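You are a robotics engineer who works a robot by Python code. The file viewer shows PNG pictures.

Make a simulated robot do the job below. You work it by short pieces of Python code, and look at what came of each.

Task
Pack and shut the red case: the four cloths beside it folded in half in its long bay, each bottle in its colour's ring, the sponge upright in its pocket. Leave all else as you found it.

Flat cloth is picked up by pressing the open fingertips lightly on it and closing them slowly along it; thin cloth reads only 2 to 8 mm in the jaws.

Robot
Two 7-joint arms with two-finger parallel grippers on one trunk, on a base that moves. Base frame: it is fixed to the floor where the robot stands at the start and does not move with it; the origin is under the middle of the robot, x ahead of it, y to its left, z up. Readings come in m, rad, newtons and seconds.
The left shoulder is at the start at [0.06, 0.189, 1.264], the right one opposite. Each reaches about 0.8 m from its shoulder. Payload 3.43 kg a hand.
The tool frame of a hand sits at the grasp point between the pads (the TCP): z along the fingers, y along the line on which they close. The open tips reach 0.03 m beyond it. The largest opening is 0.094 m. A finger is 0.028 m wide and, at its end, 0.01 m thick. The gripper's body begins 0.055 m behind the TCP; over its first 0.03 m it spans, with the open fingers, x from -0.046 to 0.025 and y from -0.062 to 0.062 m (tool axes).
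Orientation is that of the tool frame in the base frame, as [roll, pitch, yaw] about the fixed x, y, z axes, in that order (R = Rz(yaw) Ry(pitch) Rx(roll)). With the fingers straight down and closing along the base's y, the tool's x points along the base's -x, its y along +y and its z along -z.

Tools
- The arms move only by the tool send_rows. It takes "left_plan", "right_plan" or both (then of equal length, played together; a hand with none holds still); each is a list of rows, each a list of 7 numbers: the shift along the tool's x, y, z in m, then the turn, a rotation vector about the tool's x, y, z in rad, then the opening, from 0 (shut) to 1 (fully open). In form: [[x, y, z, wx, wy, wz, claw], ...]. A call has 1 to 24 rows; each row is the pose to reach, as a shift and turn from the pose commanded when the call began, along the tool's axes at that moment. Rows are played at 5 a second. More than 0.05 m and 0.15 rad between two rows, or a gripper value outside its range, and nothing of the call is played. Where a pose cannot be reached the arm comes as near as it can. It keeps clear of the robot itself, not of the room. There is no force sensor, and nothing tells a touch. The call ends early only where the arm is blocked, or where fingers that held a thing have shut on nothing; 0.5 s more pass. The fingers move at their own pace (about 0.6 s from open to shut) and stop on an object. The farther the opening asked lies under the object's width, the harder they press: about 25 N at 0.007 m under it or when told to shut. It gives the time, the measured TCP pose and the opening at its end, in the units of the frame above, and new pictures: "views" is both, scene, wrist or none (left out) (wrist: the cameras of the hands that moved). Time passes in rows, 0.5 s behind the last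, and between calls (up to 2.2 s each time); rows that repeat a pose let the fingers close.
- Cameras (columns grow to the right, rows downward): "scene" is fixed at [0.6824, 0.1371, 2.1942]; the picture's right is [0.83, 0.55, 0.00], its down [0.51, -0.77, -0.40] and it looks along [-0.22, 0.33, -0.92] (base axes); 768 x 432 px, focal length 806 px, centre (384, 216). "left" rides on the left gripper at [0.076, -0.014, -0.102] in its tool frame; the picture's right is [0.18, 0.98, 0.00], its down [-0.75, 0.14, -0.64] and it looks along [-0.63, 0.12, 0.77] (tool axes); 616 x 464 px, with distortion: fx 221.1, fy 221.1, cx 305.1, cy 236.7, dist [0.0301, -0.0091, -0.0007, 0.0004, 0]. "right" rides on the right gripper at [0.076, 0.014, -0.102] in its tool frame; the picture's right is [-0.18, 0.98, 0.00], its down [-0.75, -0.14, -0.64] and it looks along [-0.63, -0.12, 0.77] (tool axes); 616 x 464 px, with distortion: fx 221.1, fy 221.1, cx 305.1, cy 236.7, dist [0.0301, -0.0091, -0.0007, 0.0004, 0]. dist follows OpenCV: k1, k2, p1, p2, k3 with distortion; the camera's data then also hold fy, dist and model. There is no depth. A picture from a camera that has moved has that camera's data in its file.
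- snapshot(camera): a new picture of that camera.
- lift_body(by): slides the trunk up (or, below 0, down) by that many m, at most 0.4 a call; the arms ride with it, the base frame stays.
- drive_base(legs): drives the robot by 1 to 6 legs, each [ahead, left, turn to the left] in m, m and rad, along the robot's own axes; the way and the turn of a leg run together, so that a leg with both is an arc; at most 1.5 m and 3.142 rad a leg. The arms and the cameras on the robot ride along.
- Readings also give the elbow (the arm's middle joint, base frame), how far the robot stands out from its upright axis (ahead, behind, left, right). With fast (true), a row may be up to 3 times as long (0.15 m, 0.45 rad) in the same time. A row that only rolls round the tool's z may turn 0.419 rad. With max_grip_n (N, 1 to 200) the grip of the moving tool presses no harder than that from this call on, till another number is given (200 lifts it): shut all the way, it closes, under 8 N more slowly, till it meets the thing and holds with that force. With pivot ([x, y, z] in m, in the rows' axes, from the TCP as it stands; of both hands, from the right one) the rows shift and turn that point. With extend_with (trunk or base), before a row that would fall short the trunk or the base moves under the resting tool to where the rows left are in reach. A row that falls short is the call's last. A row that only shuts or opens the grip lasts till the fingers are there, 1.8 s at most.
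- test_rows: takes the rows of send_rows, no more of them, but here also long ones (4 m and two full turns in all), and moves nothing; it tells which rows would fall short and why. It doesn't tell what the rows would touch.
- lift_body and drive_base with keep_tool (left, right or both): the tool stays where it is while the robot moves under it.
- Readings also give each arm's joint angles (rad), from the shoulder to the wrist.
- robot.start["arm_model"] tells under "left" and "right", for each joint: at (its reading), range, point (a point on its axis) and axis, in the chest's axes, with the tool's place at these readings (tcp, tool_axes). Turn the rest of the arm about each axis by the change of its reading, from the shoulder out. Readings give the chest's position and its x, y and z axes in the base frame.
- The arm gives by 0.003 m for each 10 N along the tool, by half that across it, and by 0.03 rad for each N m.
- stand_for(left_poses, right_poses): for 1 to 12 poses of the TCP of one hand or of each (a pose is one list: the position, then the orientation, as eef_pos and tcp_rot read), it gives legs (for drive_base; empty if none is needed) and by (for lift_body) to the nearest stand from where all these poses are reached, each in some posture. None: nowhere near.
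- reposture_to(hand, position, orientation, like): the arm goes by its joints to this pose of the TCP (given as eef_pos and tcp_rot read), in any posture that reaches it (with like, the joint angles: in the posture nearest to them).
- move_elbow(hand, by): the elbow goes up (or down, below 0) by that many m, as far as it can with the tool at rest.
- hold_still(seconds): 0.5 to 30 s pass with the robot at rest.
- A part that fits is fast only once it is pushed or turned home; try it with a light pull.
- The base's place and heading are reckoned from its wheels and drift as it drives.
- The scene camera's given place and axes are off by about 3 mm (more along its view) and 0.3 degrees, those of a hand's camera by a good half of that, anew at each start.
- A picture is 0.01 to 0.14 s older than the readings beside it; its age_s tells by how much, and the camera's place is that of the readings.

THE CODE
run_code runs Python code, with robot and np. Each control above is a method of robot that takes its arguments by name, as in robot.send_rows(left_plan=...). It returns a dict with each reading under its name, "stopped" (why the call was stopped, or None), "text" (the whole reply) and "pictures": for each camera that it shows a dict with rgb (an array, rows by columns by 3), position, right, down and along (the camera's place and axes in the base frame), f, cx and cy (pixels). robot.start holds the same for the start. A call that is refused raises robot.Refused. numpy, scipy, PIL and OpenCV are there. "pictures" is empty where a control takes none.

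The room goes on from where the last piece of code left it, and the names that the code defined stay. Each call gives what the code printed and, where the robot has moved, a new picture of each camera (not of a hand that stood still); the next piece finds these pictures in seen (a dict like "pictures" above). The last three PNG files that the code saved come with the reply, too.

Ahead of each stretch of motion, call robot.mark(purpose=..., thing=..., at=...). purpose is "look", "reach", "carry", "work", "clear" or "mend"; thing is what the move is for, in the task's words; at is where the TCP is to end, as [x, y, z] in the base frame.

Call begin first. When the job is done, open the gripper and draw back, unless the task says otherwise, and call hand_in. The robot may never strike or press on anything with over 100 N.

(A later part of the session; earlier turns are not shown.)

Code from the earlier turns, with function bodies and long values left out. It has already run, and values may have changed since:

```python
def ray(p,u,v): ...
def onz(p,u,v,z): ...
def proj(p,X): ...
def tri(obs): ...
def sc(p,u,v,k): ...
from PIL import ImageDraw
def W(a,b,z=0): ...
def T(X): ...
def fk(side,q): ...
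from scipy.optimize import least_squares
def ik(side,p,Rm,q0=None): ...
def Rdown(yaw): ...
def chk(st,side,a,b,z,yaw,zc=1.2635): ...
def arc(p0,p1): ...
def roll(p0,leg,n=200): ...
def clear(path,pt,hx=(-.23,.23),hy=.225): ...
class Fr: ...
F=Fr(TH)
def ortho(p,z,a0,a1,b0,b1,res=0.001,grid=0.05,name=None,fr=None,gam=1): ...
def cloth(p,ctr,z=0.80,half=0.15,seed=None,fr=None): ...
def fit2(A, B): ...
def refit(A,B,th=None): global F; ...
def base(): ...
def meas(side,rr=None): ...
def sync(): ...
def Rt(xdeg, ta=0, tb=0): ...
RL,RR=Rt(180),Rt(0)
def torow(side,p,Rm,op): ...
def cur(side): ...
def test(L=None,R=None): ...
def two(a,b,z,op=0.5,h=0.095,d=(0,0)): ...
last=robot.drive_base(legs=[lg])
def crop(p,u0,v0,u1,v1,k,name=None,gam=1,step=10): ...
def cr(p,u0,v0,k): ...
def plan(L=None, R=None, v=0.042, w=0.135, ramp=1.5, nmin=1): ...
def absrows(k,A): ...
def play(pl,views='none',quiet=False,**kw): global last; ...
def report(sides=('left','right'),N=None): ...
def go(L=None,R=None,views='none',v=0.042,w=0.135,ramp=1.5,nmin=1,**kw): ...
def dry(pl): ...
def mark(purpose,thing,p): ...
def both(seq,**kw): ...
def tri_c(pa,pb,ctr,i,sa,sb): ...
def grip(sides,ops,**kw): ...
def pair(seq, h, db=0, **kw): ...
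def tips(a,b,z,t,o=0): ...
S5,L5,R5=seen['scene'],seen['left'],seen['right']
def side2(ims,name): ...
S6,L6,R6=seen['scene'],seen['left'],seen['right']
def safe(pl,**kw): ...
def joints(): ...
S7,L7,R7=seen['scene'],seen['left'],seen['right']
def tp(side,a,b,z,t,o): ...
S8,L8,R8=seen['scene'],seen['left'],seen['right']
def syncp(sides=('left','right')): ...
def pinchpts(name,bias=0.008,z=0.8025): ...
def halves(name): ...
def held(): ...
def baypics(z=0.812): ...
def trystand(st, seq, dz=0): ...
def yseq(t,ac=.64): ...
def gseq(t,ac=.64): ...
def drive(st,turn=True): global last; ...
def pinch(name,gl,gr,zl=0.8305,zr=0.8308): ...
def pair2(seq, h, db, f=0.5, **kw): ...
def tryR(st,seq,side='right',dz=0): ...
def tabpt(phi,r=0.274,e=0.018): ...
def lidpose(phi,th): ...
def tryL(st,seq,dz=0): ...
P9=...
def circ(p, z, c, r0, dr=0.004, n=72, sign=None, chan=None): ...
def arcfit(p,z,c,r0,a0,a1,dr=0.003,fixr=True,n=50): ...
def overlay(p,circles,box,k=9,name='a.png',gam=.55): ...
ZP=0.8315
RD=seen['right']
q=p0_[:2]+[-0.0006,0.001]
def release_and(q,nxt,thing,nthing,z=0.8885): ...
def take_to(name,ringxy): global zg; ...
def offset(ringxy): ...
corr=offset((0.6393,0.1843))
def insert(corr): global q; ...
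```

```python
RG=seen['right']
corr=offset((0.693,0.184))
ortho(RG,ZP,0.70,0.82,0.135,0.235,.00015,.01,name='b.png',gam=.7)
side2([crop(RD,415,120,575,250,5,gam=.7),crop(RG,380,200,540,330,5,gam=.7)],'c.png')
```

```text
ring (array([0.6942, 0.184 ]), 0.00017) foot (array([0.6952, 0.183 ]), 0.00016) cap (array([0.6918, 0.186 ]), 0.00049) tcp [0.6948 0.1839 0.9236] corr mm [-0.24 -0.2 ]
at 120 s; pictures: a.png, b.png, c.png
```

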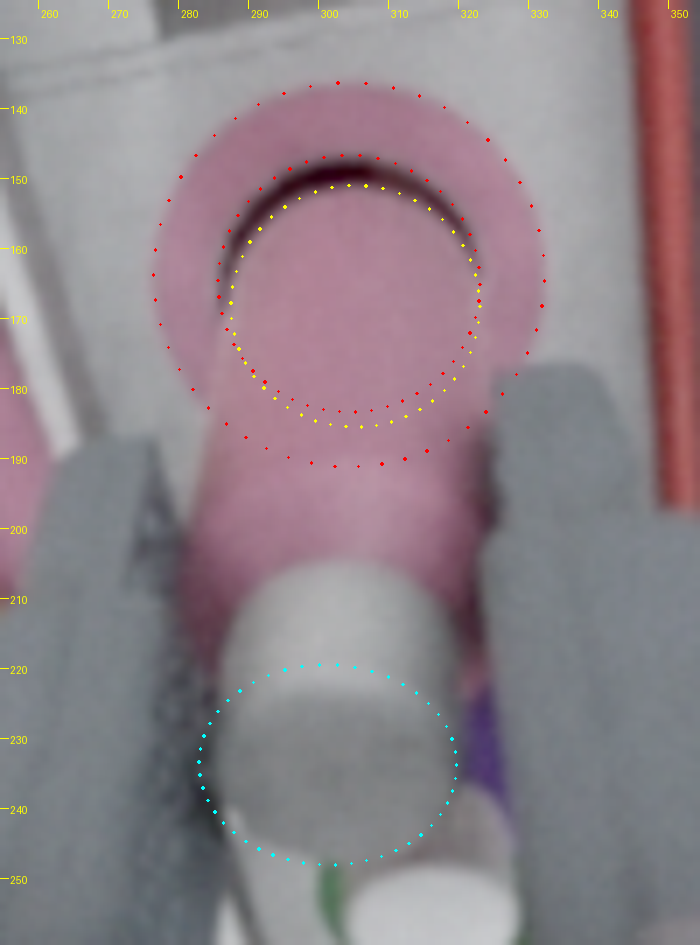

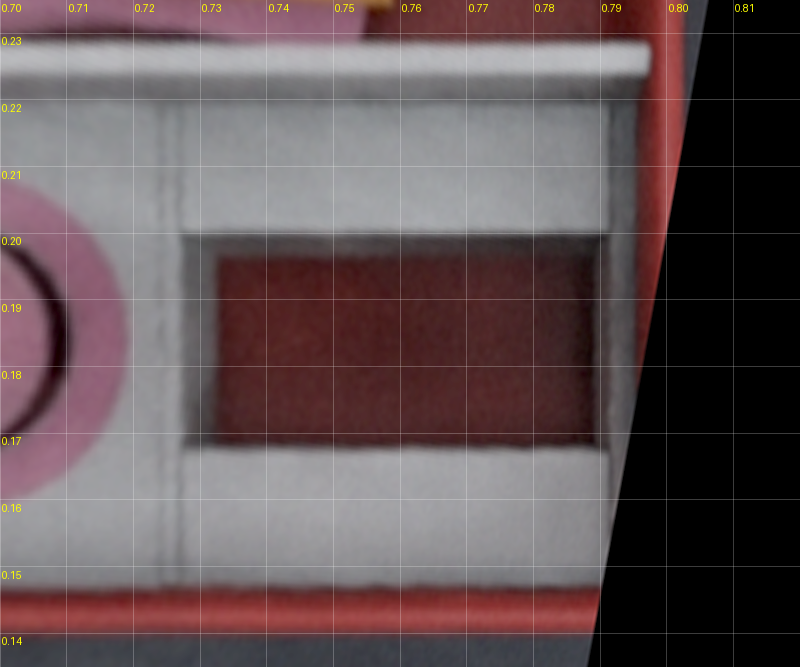

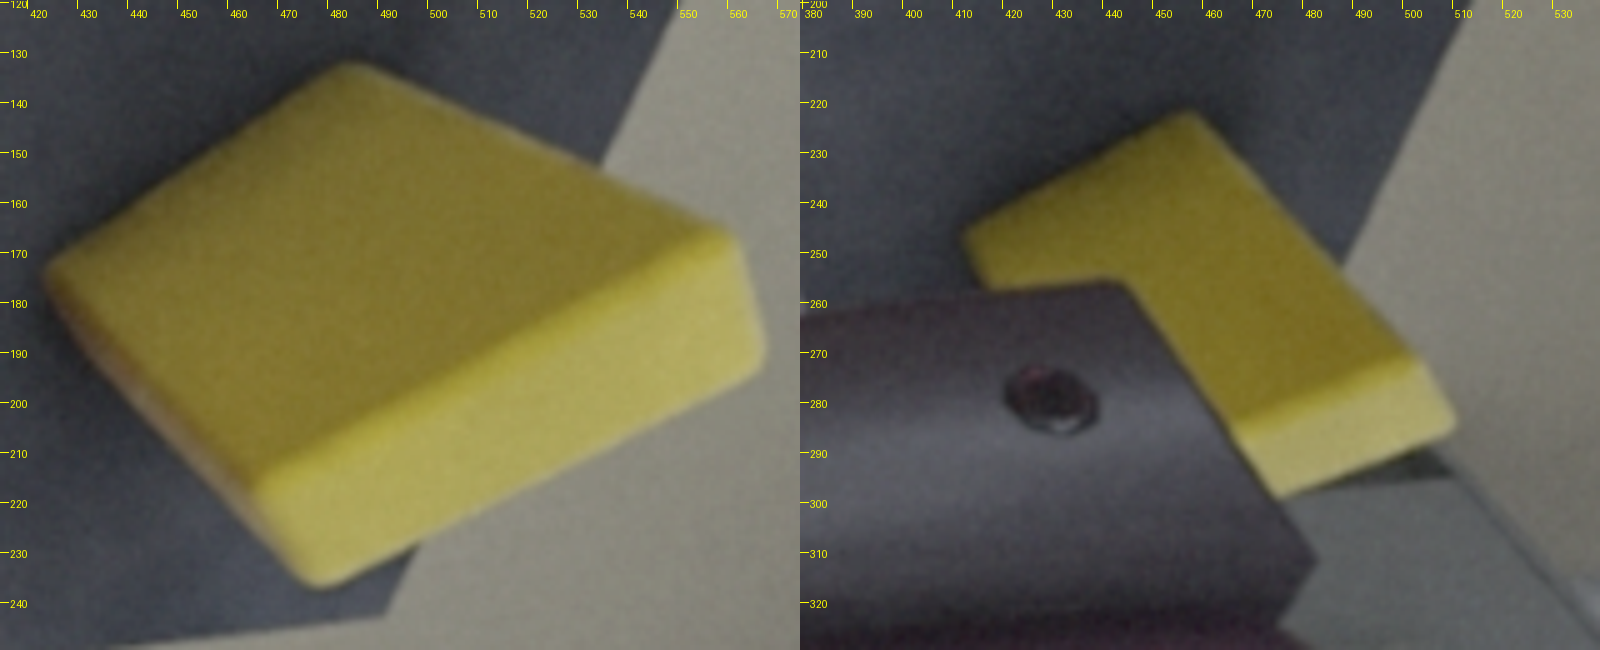

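```python
ok=insert(np.array([-0.0005,0.0006]));print(ok)
r_=cr(RD,415,120,5)
b1,b2=F.T(onz(*r_(40,268),.8005)),F.T(onz(*r_(353,55),.8005));print(b1,b2,np.linalg.norm(b2-b1),np.degrees(np.arctan2(*(b2-b1)[1::-1])))
for z in(.878,.882):
    t=[F.T(onz(*r_(*uv),z)) for uv in((250,482),(735,222),(770,358),(314,594))];print(np.array(t)[:,:2],np.mean(t,0),np.linalg.norm(t[1]-t[0]),np.linalg.norm(t[2]-t[1]),np.degrees(np.arctan2(*(t[2]-t[3])[1::-1])))
```

```text
right rows 7 at [0.694  0.1846 0.8882] err mm [-0.3  0.   0.4] rot [-0.001 -0.003  0.004] w 0.0301 chest 1.2591 t 121.6
cap-tcp [-0.0037  0.0018] 0.0003
True
[0.5447 0.064  0.8005] [0.5774 0.0139 0.8005] 0.059798579418469985 -56.835044132861015
[[ 0.5427  0.0619]
 [ 0.5758  0.0106]
 [ 0.5524 -0.0052]
 [ 0.5159  0.045 ]] [0.5467 0.0281 0.878 ] 0.06101865207917403 0.028322767732526285 -54.01767623195663
[[ 0.5461  0.0648]
 [ 0.5783  0.0149]
 [ 0.5554 -0.0005]
 [ 0.52    0.0483]] [0.5499 0.0319 0.882 ] 0.05936390897194223 0.027554692675372933 -54.017676231956635
at 122 s; pictures: scene, right
```

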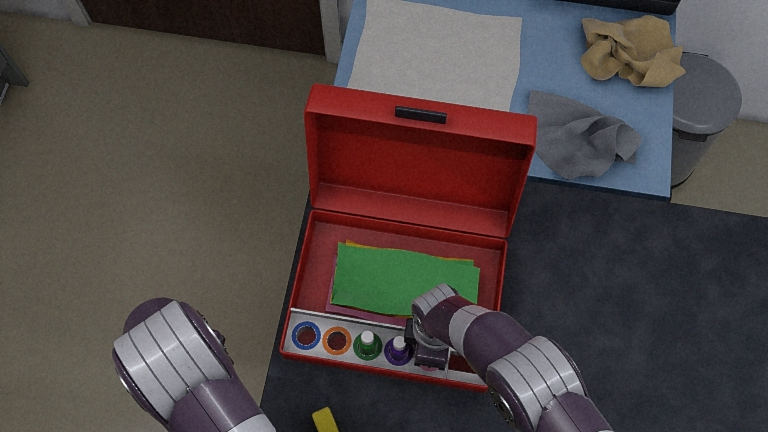

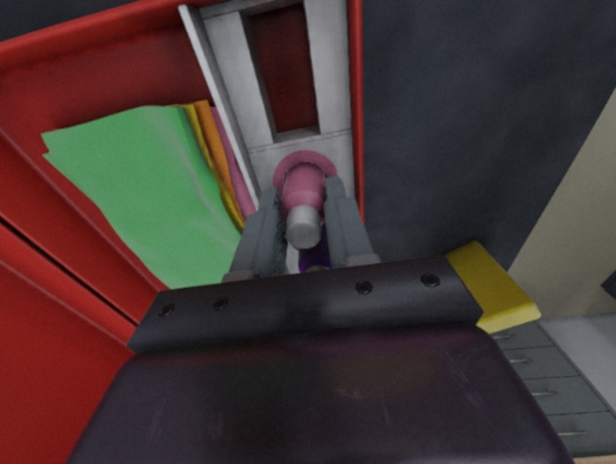

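```python
mark("clear","pink bottle",[1.0,0.17,0.97])
if safe(plan(None,[([*q,0.8895],RR,.46)],v=0.004),quiet=True):
    syncp(('left',));l0=cur('left')[0]
    mark("reach","sponge",[0.546,0.028,0.885])
    pl=plan([(l0+[0.012,-0.002,0],Rt(174),.56),([0.43,0.045,0.985],Rt(158),.57),([0.546,0.028,0.94],Rt(124.5),.6)],[([*q,0.928],RR,.48),([0.77,0.182,0.962],Rt(0,0,4),.62),([1.0,0.17,0.97],Rt(0,0,20),1.)],v=[.028,.04,.044])
    safe(pl);joints()
```

```text
left rows 11 at [0.5468 0.0285 0.9433] err mm [0.8 0.5 3.3] rot [ 0.    -0.004  0.009] w 0.0554 chest 1.2566 t 125.5
right rows 11 at [1.0007 0.1708 0.9708] err mm [0.7 0.8 0.8] rot [ 0.001 -0.     0.003] w 0.0916 chest 1.2566 t 125.5
left [0.377, 0.485, 0.721, 2.107, -0.03, -0.171, -2.876]
right [0.183, 0.459, 0.846, 1.496, 0.735, 0.525, -2.433]
at 126 s; pictures: scene, right, left
```

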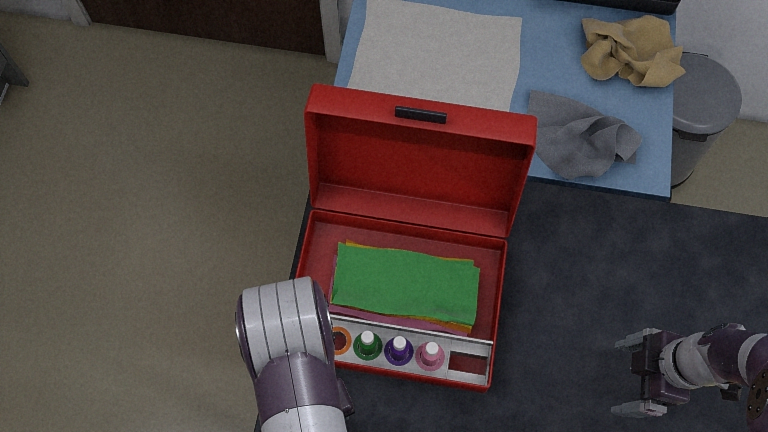

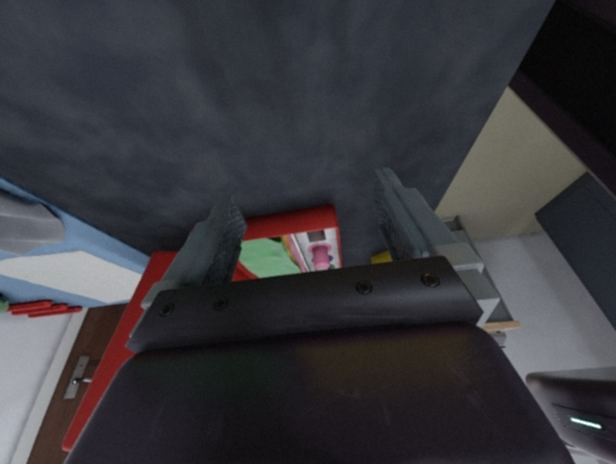

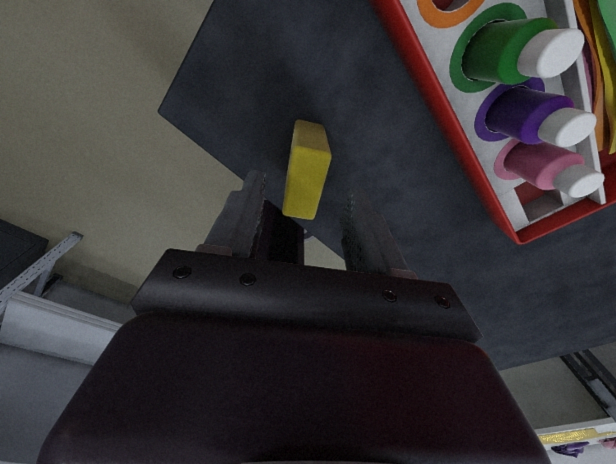

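```python
LH=seen['left']
def boxpts(c,ang,z0,z1,L=0.06,Wd=0.028):
    u=np.array([np.cos(np.radians(ang)),np.sin(np.radians(ang)),0]);v=np.array([-u[1],u[0],0]);c=np.array([c[0],c[1],0])
    return np.array([[c+sx*L/2*u+sy*Wd/2*v+[0,0,z] for sx,sy in((1,1),(1,-1),(-1,-1),(-1,1))] for z in(z0,z1)])
def drawbox(p,B,box,k=7,im=None,col='red',gam=.6):
    im=im or crop(p,*box,k,gam=gam);d=ImageDraw.Draw(im)
    E=[(B[j,i],B[j,(i+1)%4]) for j in(0,1) for i in range(4)]+[(B[0,i],B[1,i]) for i in range(4)]
    for a,b in E:
        for u,v in proj(p,F.W(np.linspace(a,b,12))):
            x,y=(u-box[0]+.5)*k,(v-box[1]+.5)*k;d.ellipse([x-1,y-1,x+1,y+1],fill=col)
    return im
A=ortho(LH,.8805,0.49,0.60,-.03,0.09,.00015,.01,gam=.7)
B=drawbox(LH,boxpts((.546,.028),124.5,.8005,.8805),(260,110,360,224),7).resize((700,800))
side2([A,B],'a.png')
print([circ(LH,ZP,(a,.18),.025,.006)[0].tolist() for a in(.585,.638,.692)])
```

```text
[[0.5866, 0.1754, 0.0252], [0.6398, 0.1757, 0.025], [0.6928, 0.1764, 0.0253]]
at 126 s; pictures: a.png
```

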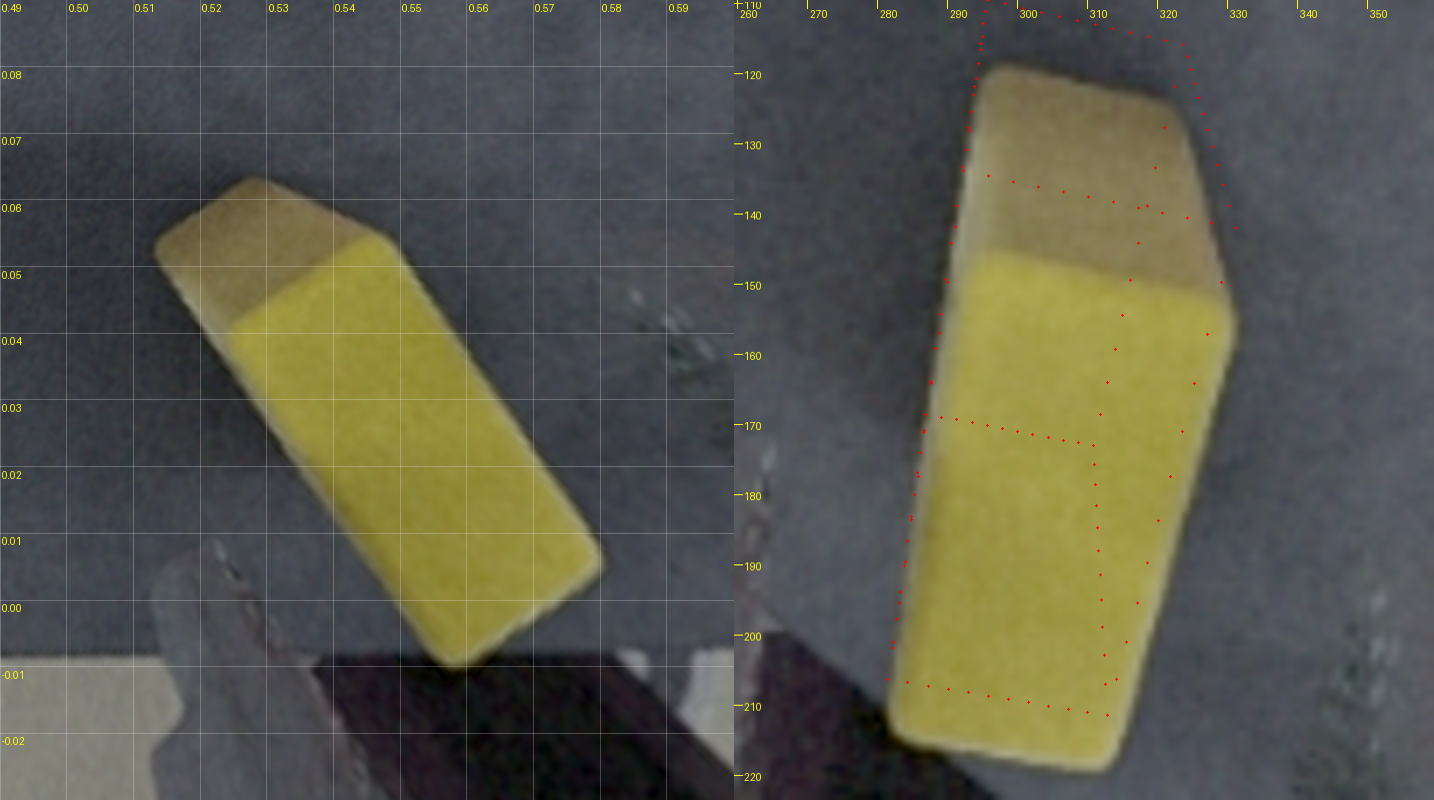

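```python
tp_=[(0.5235,0.0405),(0.5465,0.0565),(0.5815,0.005),(0.558,-0.0115)];bt=[(0.5125,0.0527),(0.5285,0.0640)]
uvT=proj(LH,F.W([[*x,.8805] for x in tp_]));uvB=proj(LH,F.W([[*x,.8805] for x in bt]))
def res(x):
    B=boxpts(x[:2],x[2],.8005,x[3],x[4],x[5]);return np.r_[(proj(LH,F.W(B[1]))-uvT).ravel(),(proj(LH,F.W(B[0,:2]))-uvB).ravel()]
f=least_squares(res,[.55,.023,124,.88,.06,.028]);print(f.x,np.round(f.fun,2))
```

```text
[  0.5534   0.0213 124.4862   0.8774   0.0634   0.0289] [-1.01 -0.13 -0.59  0.2  -0.11  0.11  0.33 -0.09  1.12 -0.23  0.81  0.13]
at 126 s; pictures: none, as the robot has not moved
```

```python
syncp(('left',));sp=np.array([0.5520,0.0232])
if safe(plan([([*sp,0.92],Rt(124.3),.55),([*sp,0.886],Rt(124.3),.5)],None,v=[0.022,0.02]),views='wrist'):
    LI=last['pictures']['left'];PI=F.T(meas('left')[0])
    grip(('left',),[0.],max_grip_n=10)
```

```text
left rows 5 at [0.5513 0.0238 0.8846] err mm [-0.7  0.6 -1.4] rot [-0.007 -0.006  0.008] w 0.0463 chest 1.2566 t 127.9
left rows 1 at [0.5513 0.0236 0.8853] err mm [-0.7  0.4 -0.7] rot [ 0.001 -0.006  0.008] w 0.0286 chest 1.2566 t 129.6
at 130 s; pictures: scene, left
```

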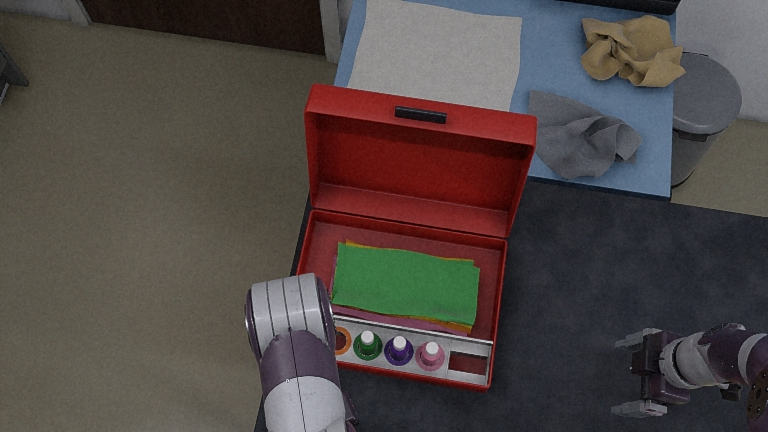

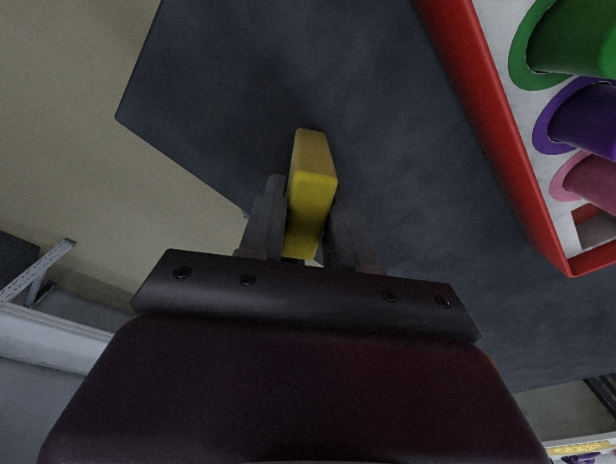

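```python
LJ=seen['left'];PJ=F.T(meas('left')[0]);QJ=F.R.T@meas('left')[1]
syncp(('left',))
mark("carry","sponge",[0.7585,0.178,0.89])
pl=plan([([0.552,0.0236,0.92],Rt(125),0),([0.62,0.045,0.955],Rt(148),0),([0.735,0.10,0.96],Rt(175),0),([0.7585,0.165,0.955],RL,0),([0.7585,0.178,0.928],RL,0)],None,v=[.026,.036,.038,.03,.018])
safe(pl);joints()
```

```text
left rows 14 at [0.7579 0.1794 0.9289] err mm [-0.6  1.4  0.9] rot [-0.002 -0.003  0.006] w 0.0265 chest 1.2599 t 134.1
left [-0.344, 0.876, 0.311, 1.714, 0.019, 0.241, -1.239]
right [0.183, 0.442, 0.897, 1.454, 0.726, 0.531, -2.423]
at 134 s; pictures: scene, left
```

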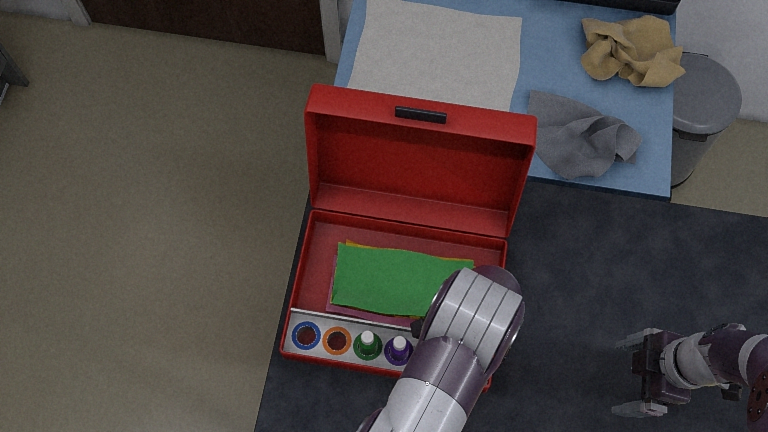

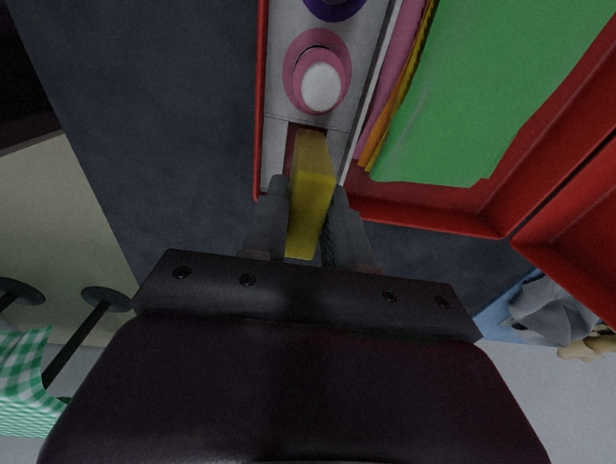

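```python
LK=seen['left'];PK=F.T(meas('left')[0]);dz=PK[2]-PJ[2];print(dz)
RK=robot.snapshot(camera='right')['pictures']['right']
side2([ortho(LK,ZP,0.66,0.80,0.13,0.23,.0002,.01,gam=.6),ortho(LK,.8005+dz,0.66,0.80,0.13,0.23,.0002,.01,gam=.6)],'a.png')
side2([crop(LI,265,110,355,270,5,gam=.55),crop(LJ,265,110,355,270,5,gam=.55),crop(LK,265,110,355,270,5,gam=.55)],'b.png')
crop(RK,260,190,370,275,10,'c.png',.6)
print(circ(LK,ZP,(.692,.178),.025,.004))
```

```text
0.04359999999999997
(array([0.6924, 0.175 , 0.0252]), 0.00055)
at 134 s; pictures: a.png, b.png, c.png
```

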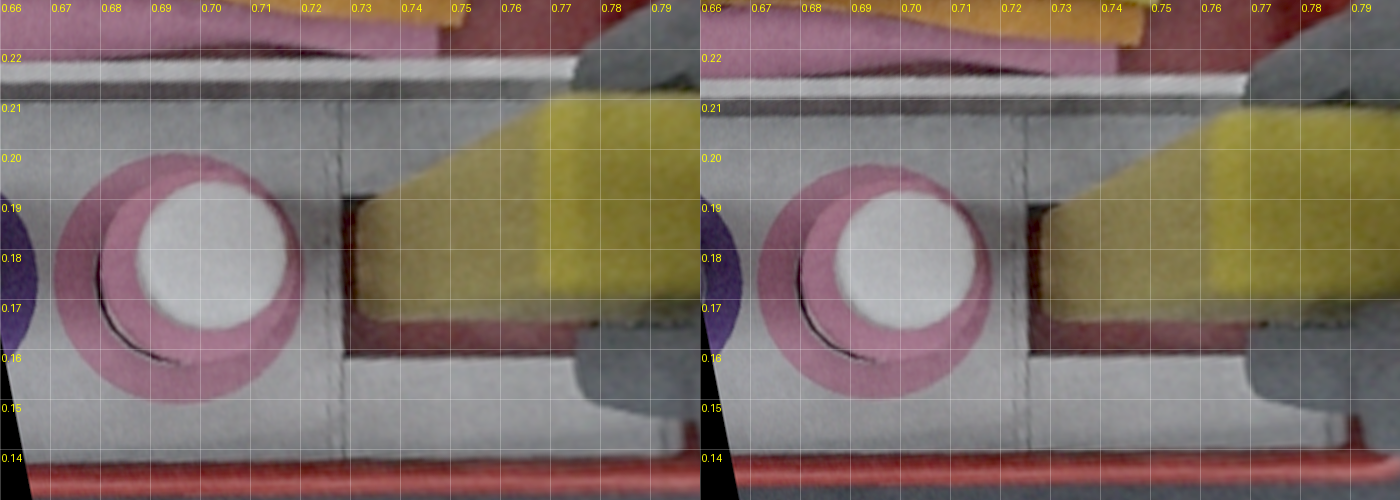

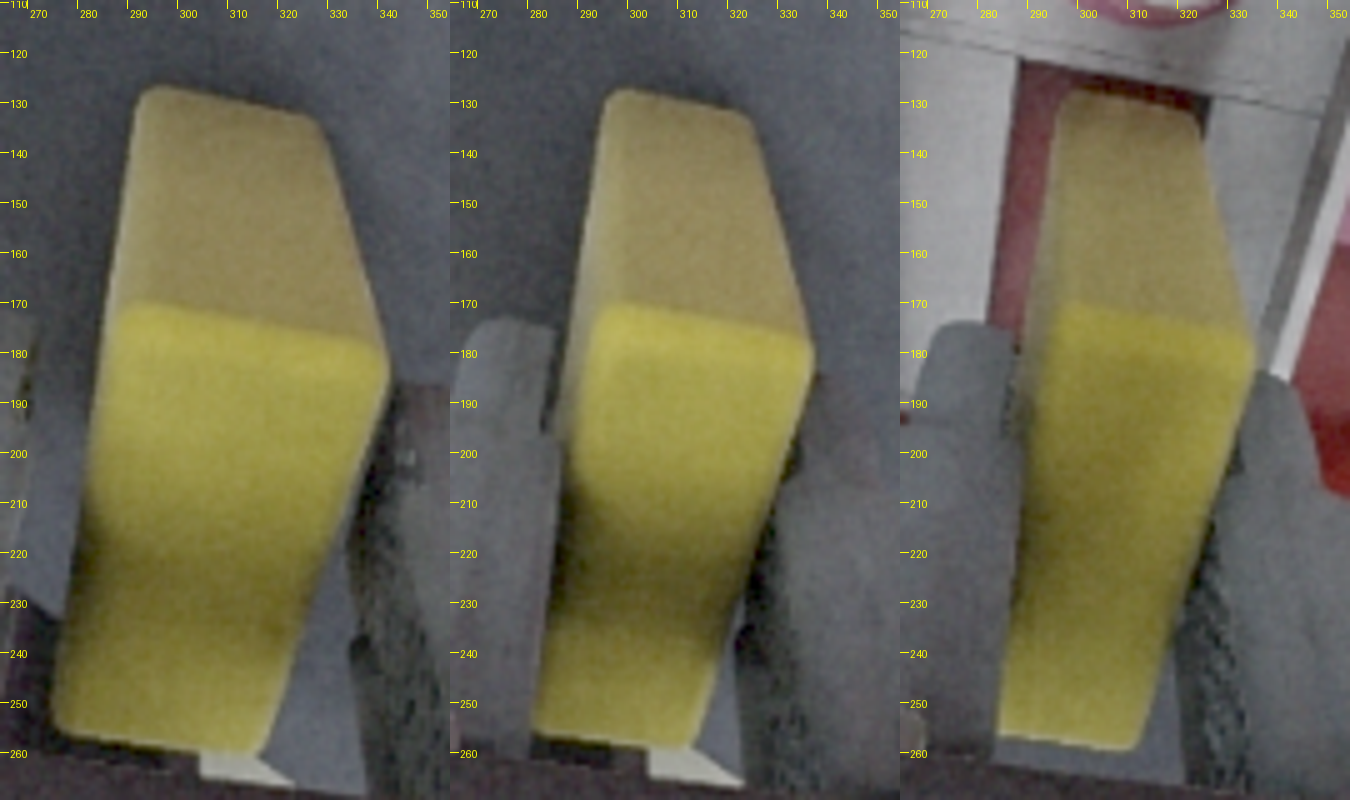

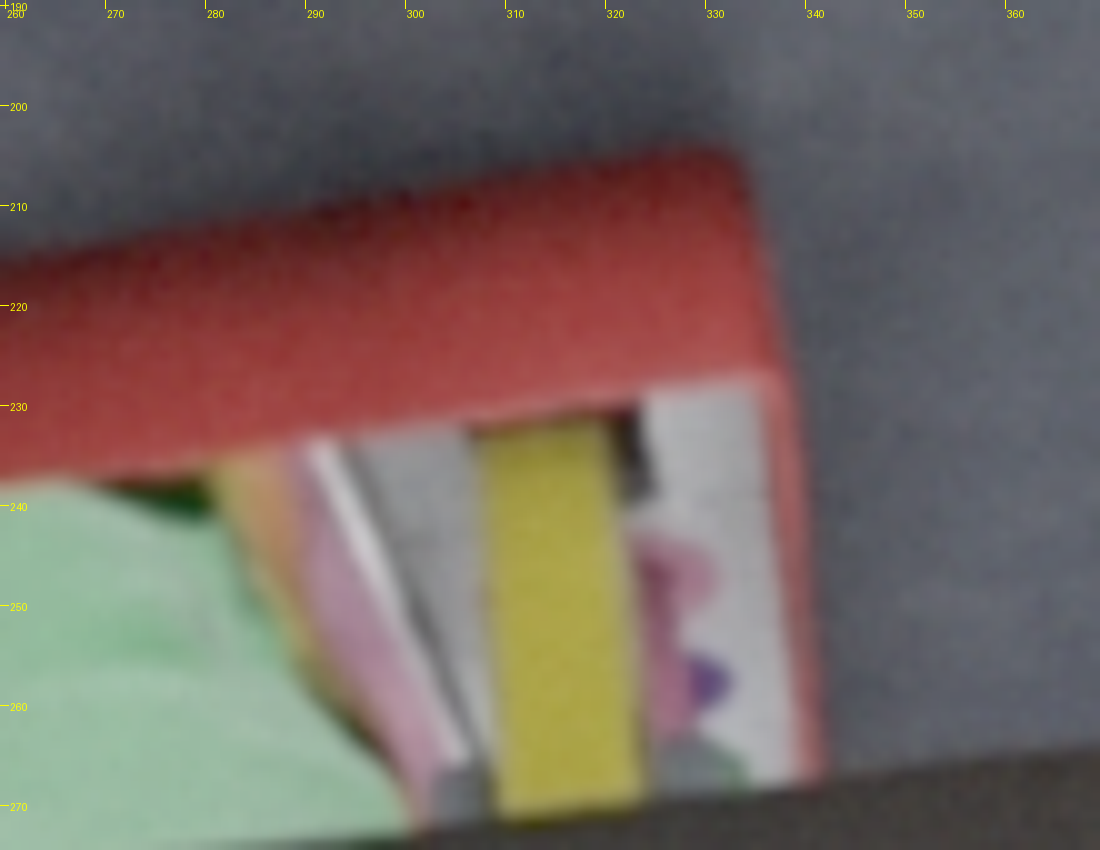

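```python
syncp(('left',));q=cur('left')[0][:2]+[0.0025,-0.0022];RS=Rt(180.4)
safe(plan([([*q,0.9225],RS,0),([*q,0.8895],RS,0)],None,v=[0.004,0.009]))
```

```text
left rows 8 at [0.7609 0.1773 0.8895] err mm [0.4 0.2 0. ] rot [-0.002 -0.004  0.008] w 0.0265 chest 1.2599 t 136.3
at 136 s; pictures: scene, left
```

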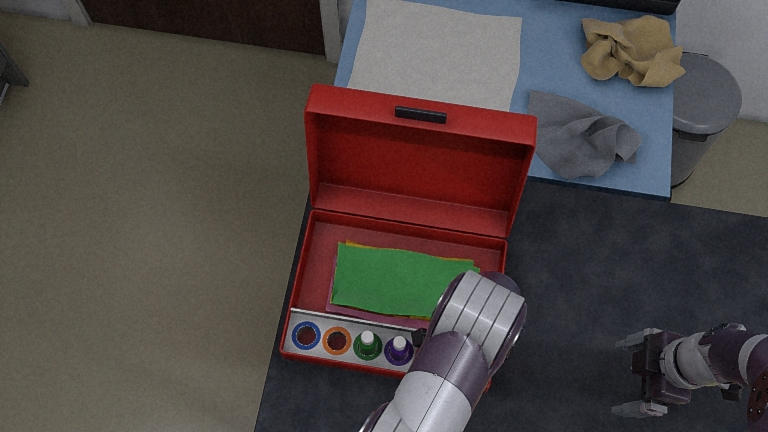

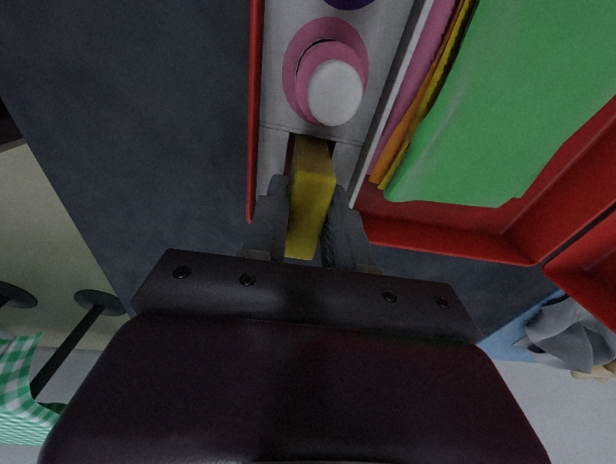

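```python
mark("clear","sponge",[*q,0.935])
if safe(plan([([*q,0.8905],RS,.46)],None,v=0.004),quiet=True):
    mark("reach","lid of the red case",[0.622,0.476,1.128])
    pl=plan([([*q,0.93],Rt(181),.5),([0.735,0.205,1.01],Rt(208,3),.7),([0.665,0.30,1.13],Rt(250,20),.92),([0.624,0.415,1.185],Rt(270,35),1.)],None,v=[.028,.04,.044,.04])
    safe(pl);joints()
```

```text
left rows 16 at [0.6202 0.4141 1.1834] err mm [-3.8 -0.9 -1.6] rot [-0.005 -0.005  0.004] w 0.0916 chest 1.26 t 141.2
left [0.017, 0.67, 0.082, 1.417, 0.031, 0.365, -0.037]
right [0.183, 0.44, 0.899, 1.456, 0.728, 0.531, -2.424]
at 141 s; pictures: scene, left
```

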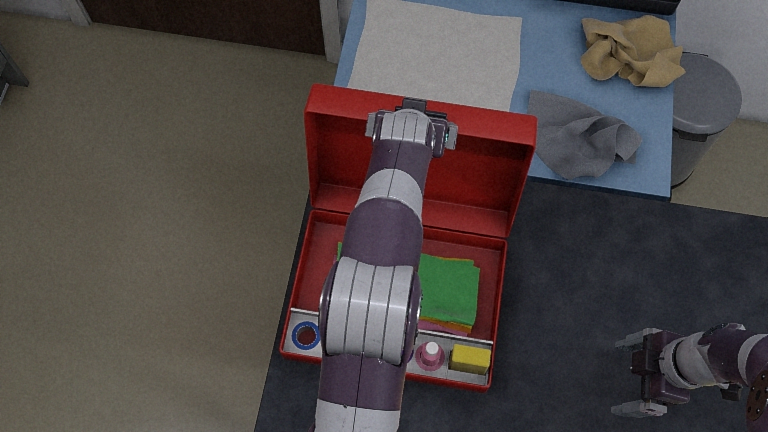

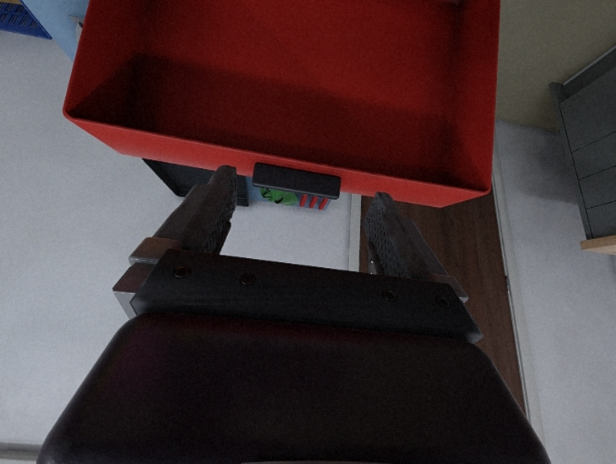

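```python
LM=seen['left'];SM=seen['scene']
crop(LM,235,145,360,215,11,'a.png',.5)
side2([crop(LM,50,90,160,175,6,gam=.6),crop(LM,415,140,525,225,6,gam=.6)],'b.png')
crop(RK,40,220,260,464,5,'c.png',.6)
```

```text
at 141 s; pictures: a.png, b.png, c.png
```

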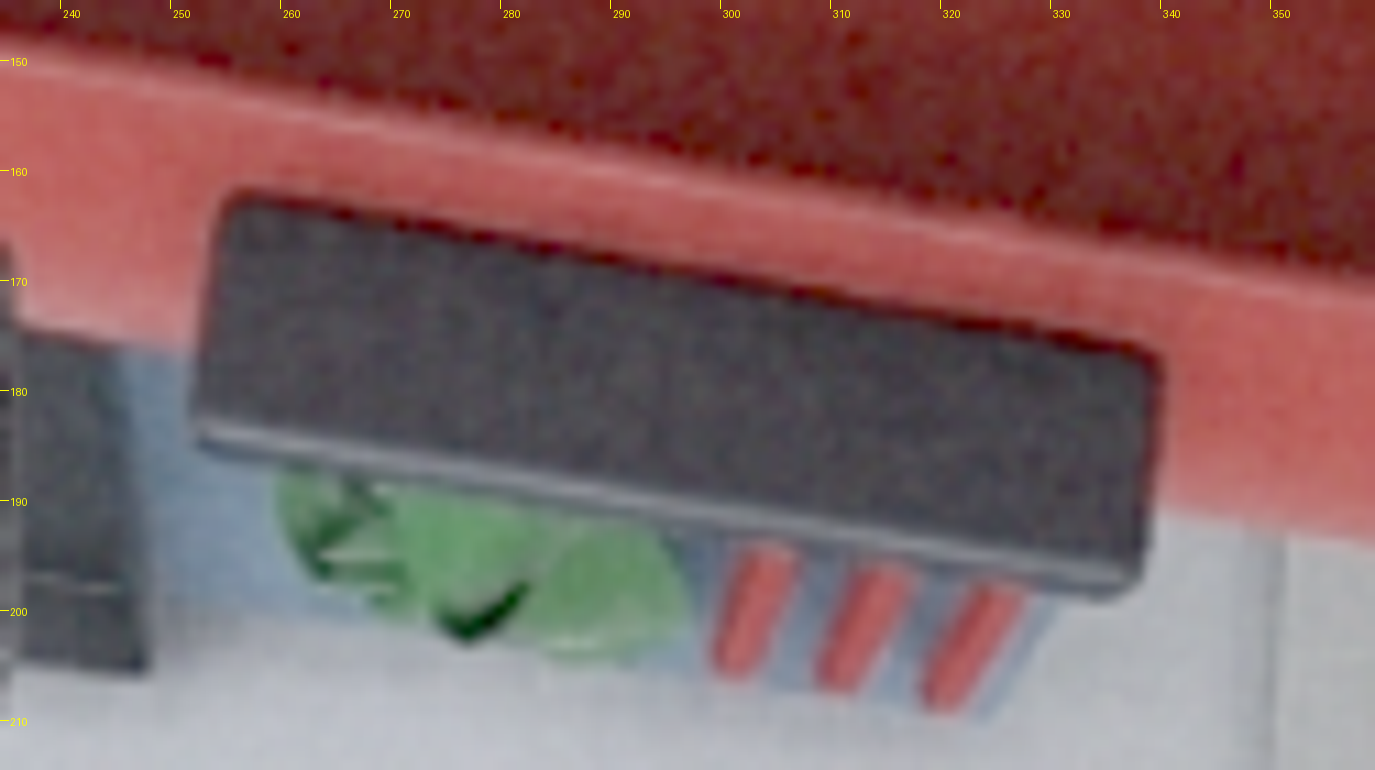

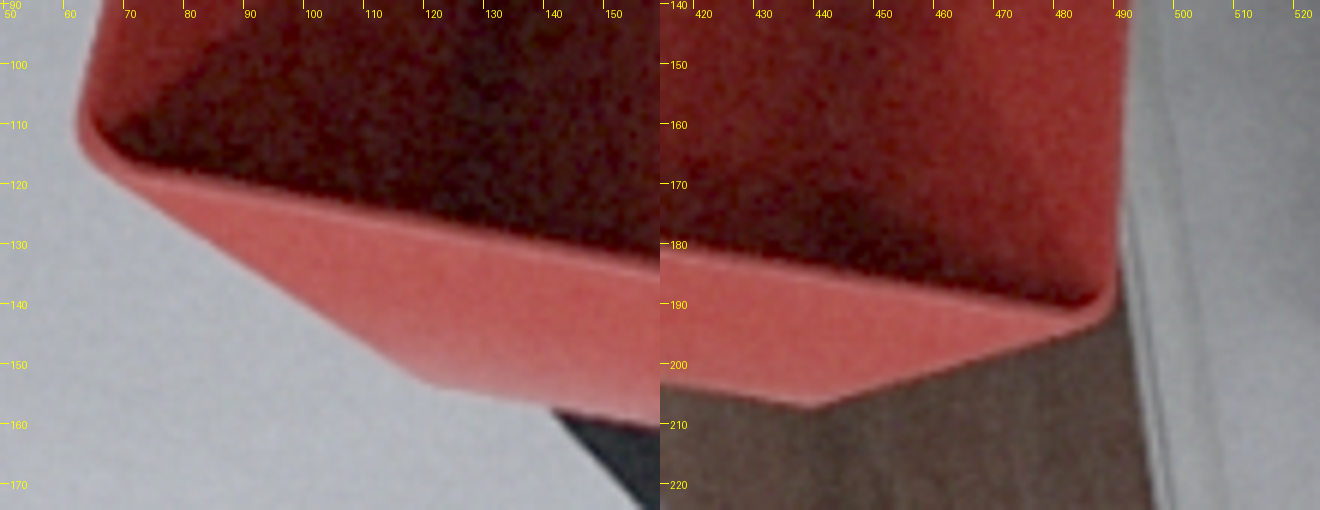

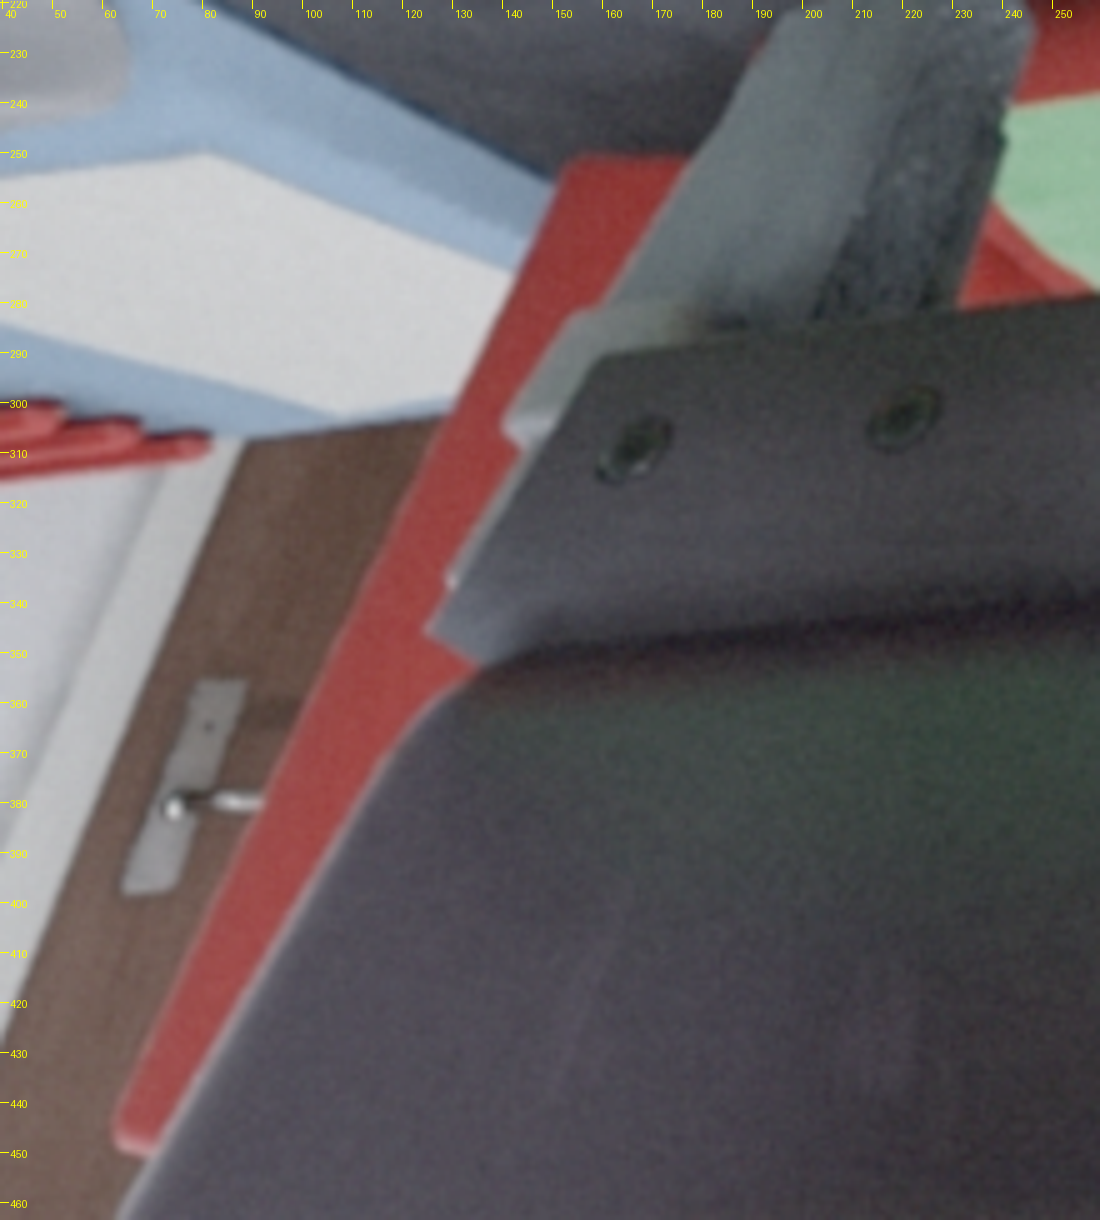

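```python
def along_a(p,uv1,uv2,Lg,yaw=None):
    (o,d1),(_,d2)=ray(p,*uv1),ray(p,*uv2);o=F.T(o);d1=F.R.T@d1;d2=F.R.T@d2
    f=least_squares(lambda t:[np.linalg.norm(t[0]*d1-t[1]*d2)-Lg,(t[0]*d1-t[1]*d2)[2]*(1 if yaw is None else .3),0 if yaw is None else (t[0]*d1-t[1]*d2)[1]-yaw*Lg],[.2,.2])
    return o+f.x[0]*d1,o+f.x[1]*d2
A1,A2=along_a(LM,(61.5,117.5),(490,193),.356);print('rim',A1,A2,(A1+A2)/2)
B1,B2=along_a(LM,(118,153.3),(441.5,208),.356);print('back',B1,B2,(B1+B2)/2)
m_=cr(LM,235,145,11)
for Lg in(.078,.080,.082):
    print(Lg,'base',np.mean(along_a(LM,m_(222,188)[1:],m_(1166,350)[1:],Lg,.012),0),'top',np.mean(along_a(LM,m_(190,425)[1:],m_(1143,580)[1:],Lg,.012),0),'topback',np.mean(along_a(LM,m_(205,456)[1:],m_(1125,602)[1:],Lg,.012),0))
print('cam',F.T(LM['position']))
# case width and hinge from the earlier left/right pictures at the bay
for nm,p,uvs in(('L5',L5,[(341,35)]),('L8',L8,[(526,56)]),('L6',L6,[(484,57)]),('L7',L7,[(616,84)])): pass
X,e=tri([(L5,341,35),(L8,526,56),(L6,484,57)]);print('hinge L end',F.T(X),e)
X,e=tri([(R5,274,67),(R8,117,128),(R6,123,104)]);print('hinge R end',F.T(X),e)
side2([ortho(LK,.85,0.70,0.84,0.11,0.45,.0005,.01,gam=.7),ortho(L8,.85,0.42,0.56,0.11,0.45,.0005,.01,gam=.7),ortho(P9['left'],.85,0.42,0.56,0.11,0.45,.0005,.01,gam=.7),ortho(RG,.85,0.70,0.84,0.11,0.45,.0005,.01,gam=.7)],'a.png')
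```

```text
rim [0.8072 0.461  1.112 ] [0.4513 0.4518 1.112 ] [0.6292 0.4564 1.112 ]
back [0.8056 0.5183 1.1019] [0.4497 0.5115 1.1019] [0.6276 0.5149 1.1019]
0.078 base [0.6256 0.4688 1.1121] top [0.6251 0.4722 1.1314] topback [0.6246 0.4792 1.1302]
0.08 base [0.6253 0.4733 1.1092] top [0.6248 0.4768 1.129 ] topback [0.6243 0.484  1.1278]
0.082 base [0.6251 0.4778 1.1063] top [0.6246 0.4814 1.1267] topback [0.6241 0.4888 1.1254]
cam [0.6352 0.2928 1.2237]
hinge L end [0.4467 0.408  0.8407] [0.0016, 0.001, 0.0011]
hinge R end [0.7987 0.4133 0.8494] [0.0002, 0.0002, 0.0003]
at 141 s; pictures: a.png
```

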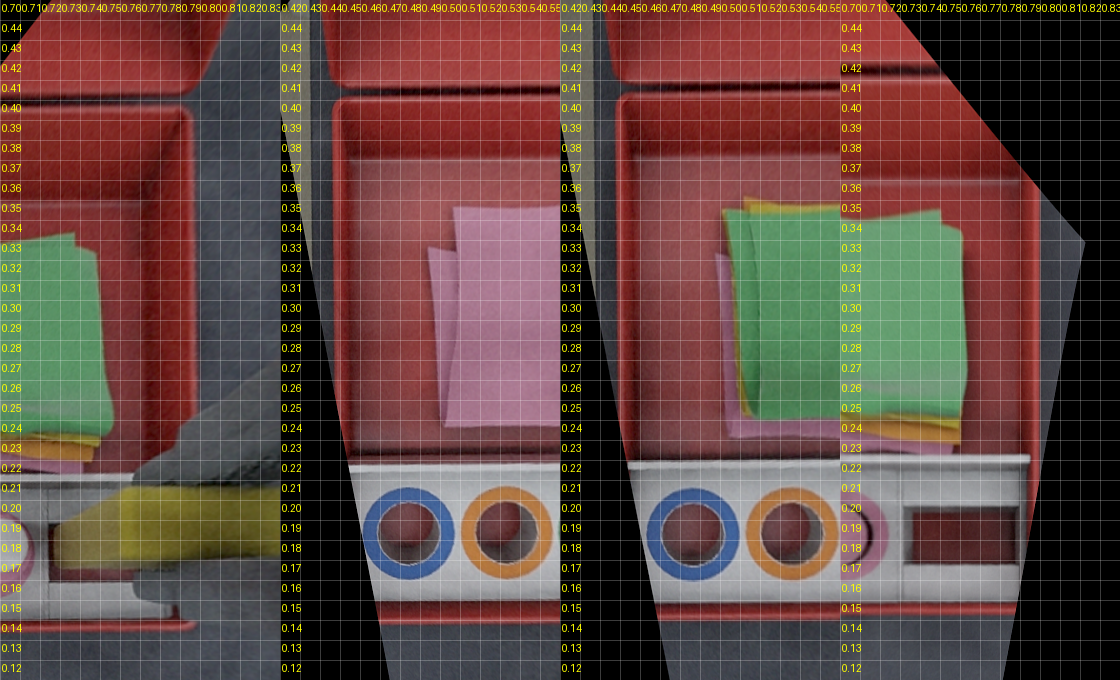

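```python
HB,HZ,PH0=0.405,0.848,100.5
def lidw(phi,op,a=0.625,r0=0.2841,r1=0.281,e0=0.024,e1=0.022,t0=32,t1=45,dr=0):
    k=np.clip(phi/PH0,0,1);r=r1+(r0-r1)*k+dr;e=e1+(e0-e1)*k;f=np.radians(phi);Q=Rt(270.5,t1+(t0-t1)*k)
    C=np.array([a,HB-r*np.cos(f)+e*np.sin(f),HZ+r*np.sin(f)+e*np.cos(f)]);return (C-0.025*Q[:,2],Q,op)
syncp(('left',))
for t1 in(50,45,40,35):
    print(t1);test([lidw(p,1,t1=t1) for p in np.linspace(PH0,0,16)])
```

```text
50
every row is in reach
45
every row is in reach
40
every row is in reach
35
every row is in reach
at 141 s; pictures: scene
```

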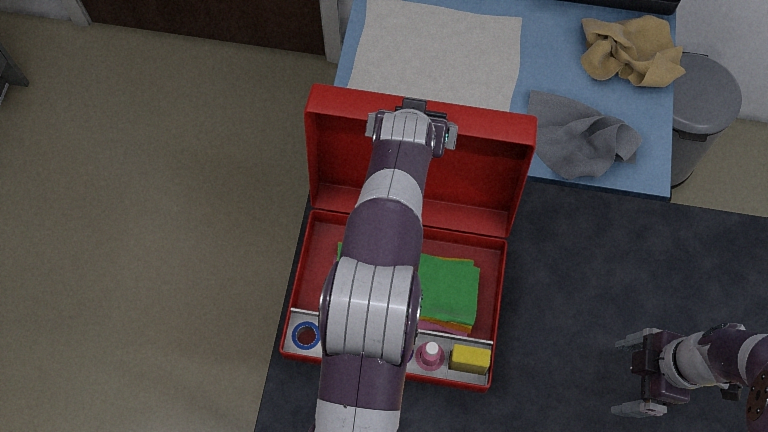

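```python
w=lidw(PH0,1.,dr=0.003);print(w[0])
safe(plan([(w[0]-0.025*w[1][:,2]+[0,0,0.002],w[1],1.),w],None,v=[0.022,0.012]),max_grip_n=25)
```

```text
[0.625  0.4677 1.1471]
left rows 6 at [0.6247 0.4683 1.1459] err mm [-0.3  0.6 -1.2] rot [-0.003 -0.004  0.004] w 0.0916 chest 1.26 t 142.9
at 143 s; pictures: scene, left
```

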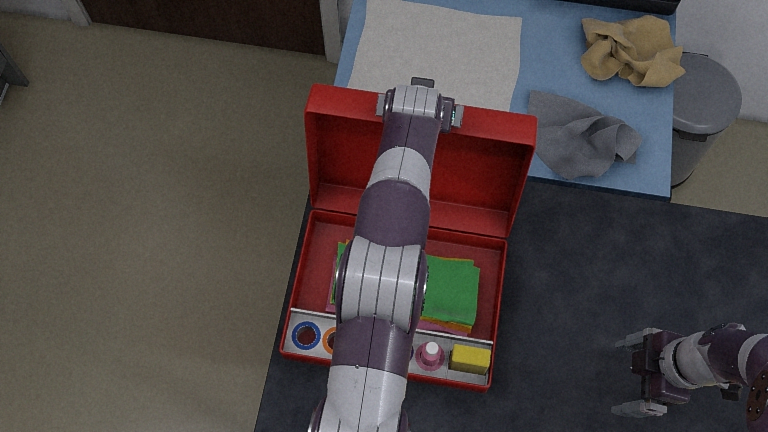

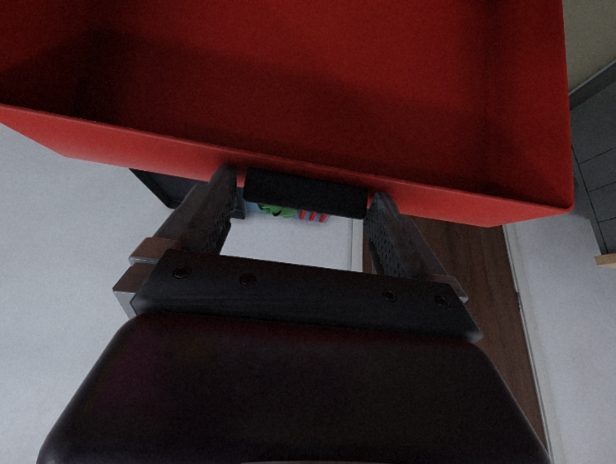

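```python
LN=seen['left']
def fingers_on(p,box,k,gam=.45):
    im=crop(p,*box,k,gam=gam);d=ImageDraw.Draw(im);P,Q=meas('left');wd=last['left_width']/2
    for sy in(-1,1):
        for a,b in(((.014,.03),(-.014,.03)),((.014,.03),(.014,0)),((-.014,.03),(-.014,0))):
            X=np.array([P+Q@[x,sy*wd,z] for x,z in np.linspace(a,b,10)])
            for u,v in proj(p,X):
                x,y=(u-box[0]+.5)*k,(v-box[1]+.5)*k;d.ellipse([x-1.5,y-1.5,x+1.5,y+1.5],fill='cyan')
    return im
fingers_on(LN,(205,140,405,245),7).save('a.png')
```

```text
at 143 s; pictures: a.png
```

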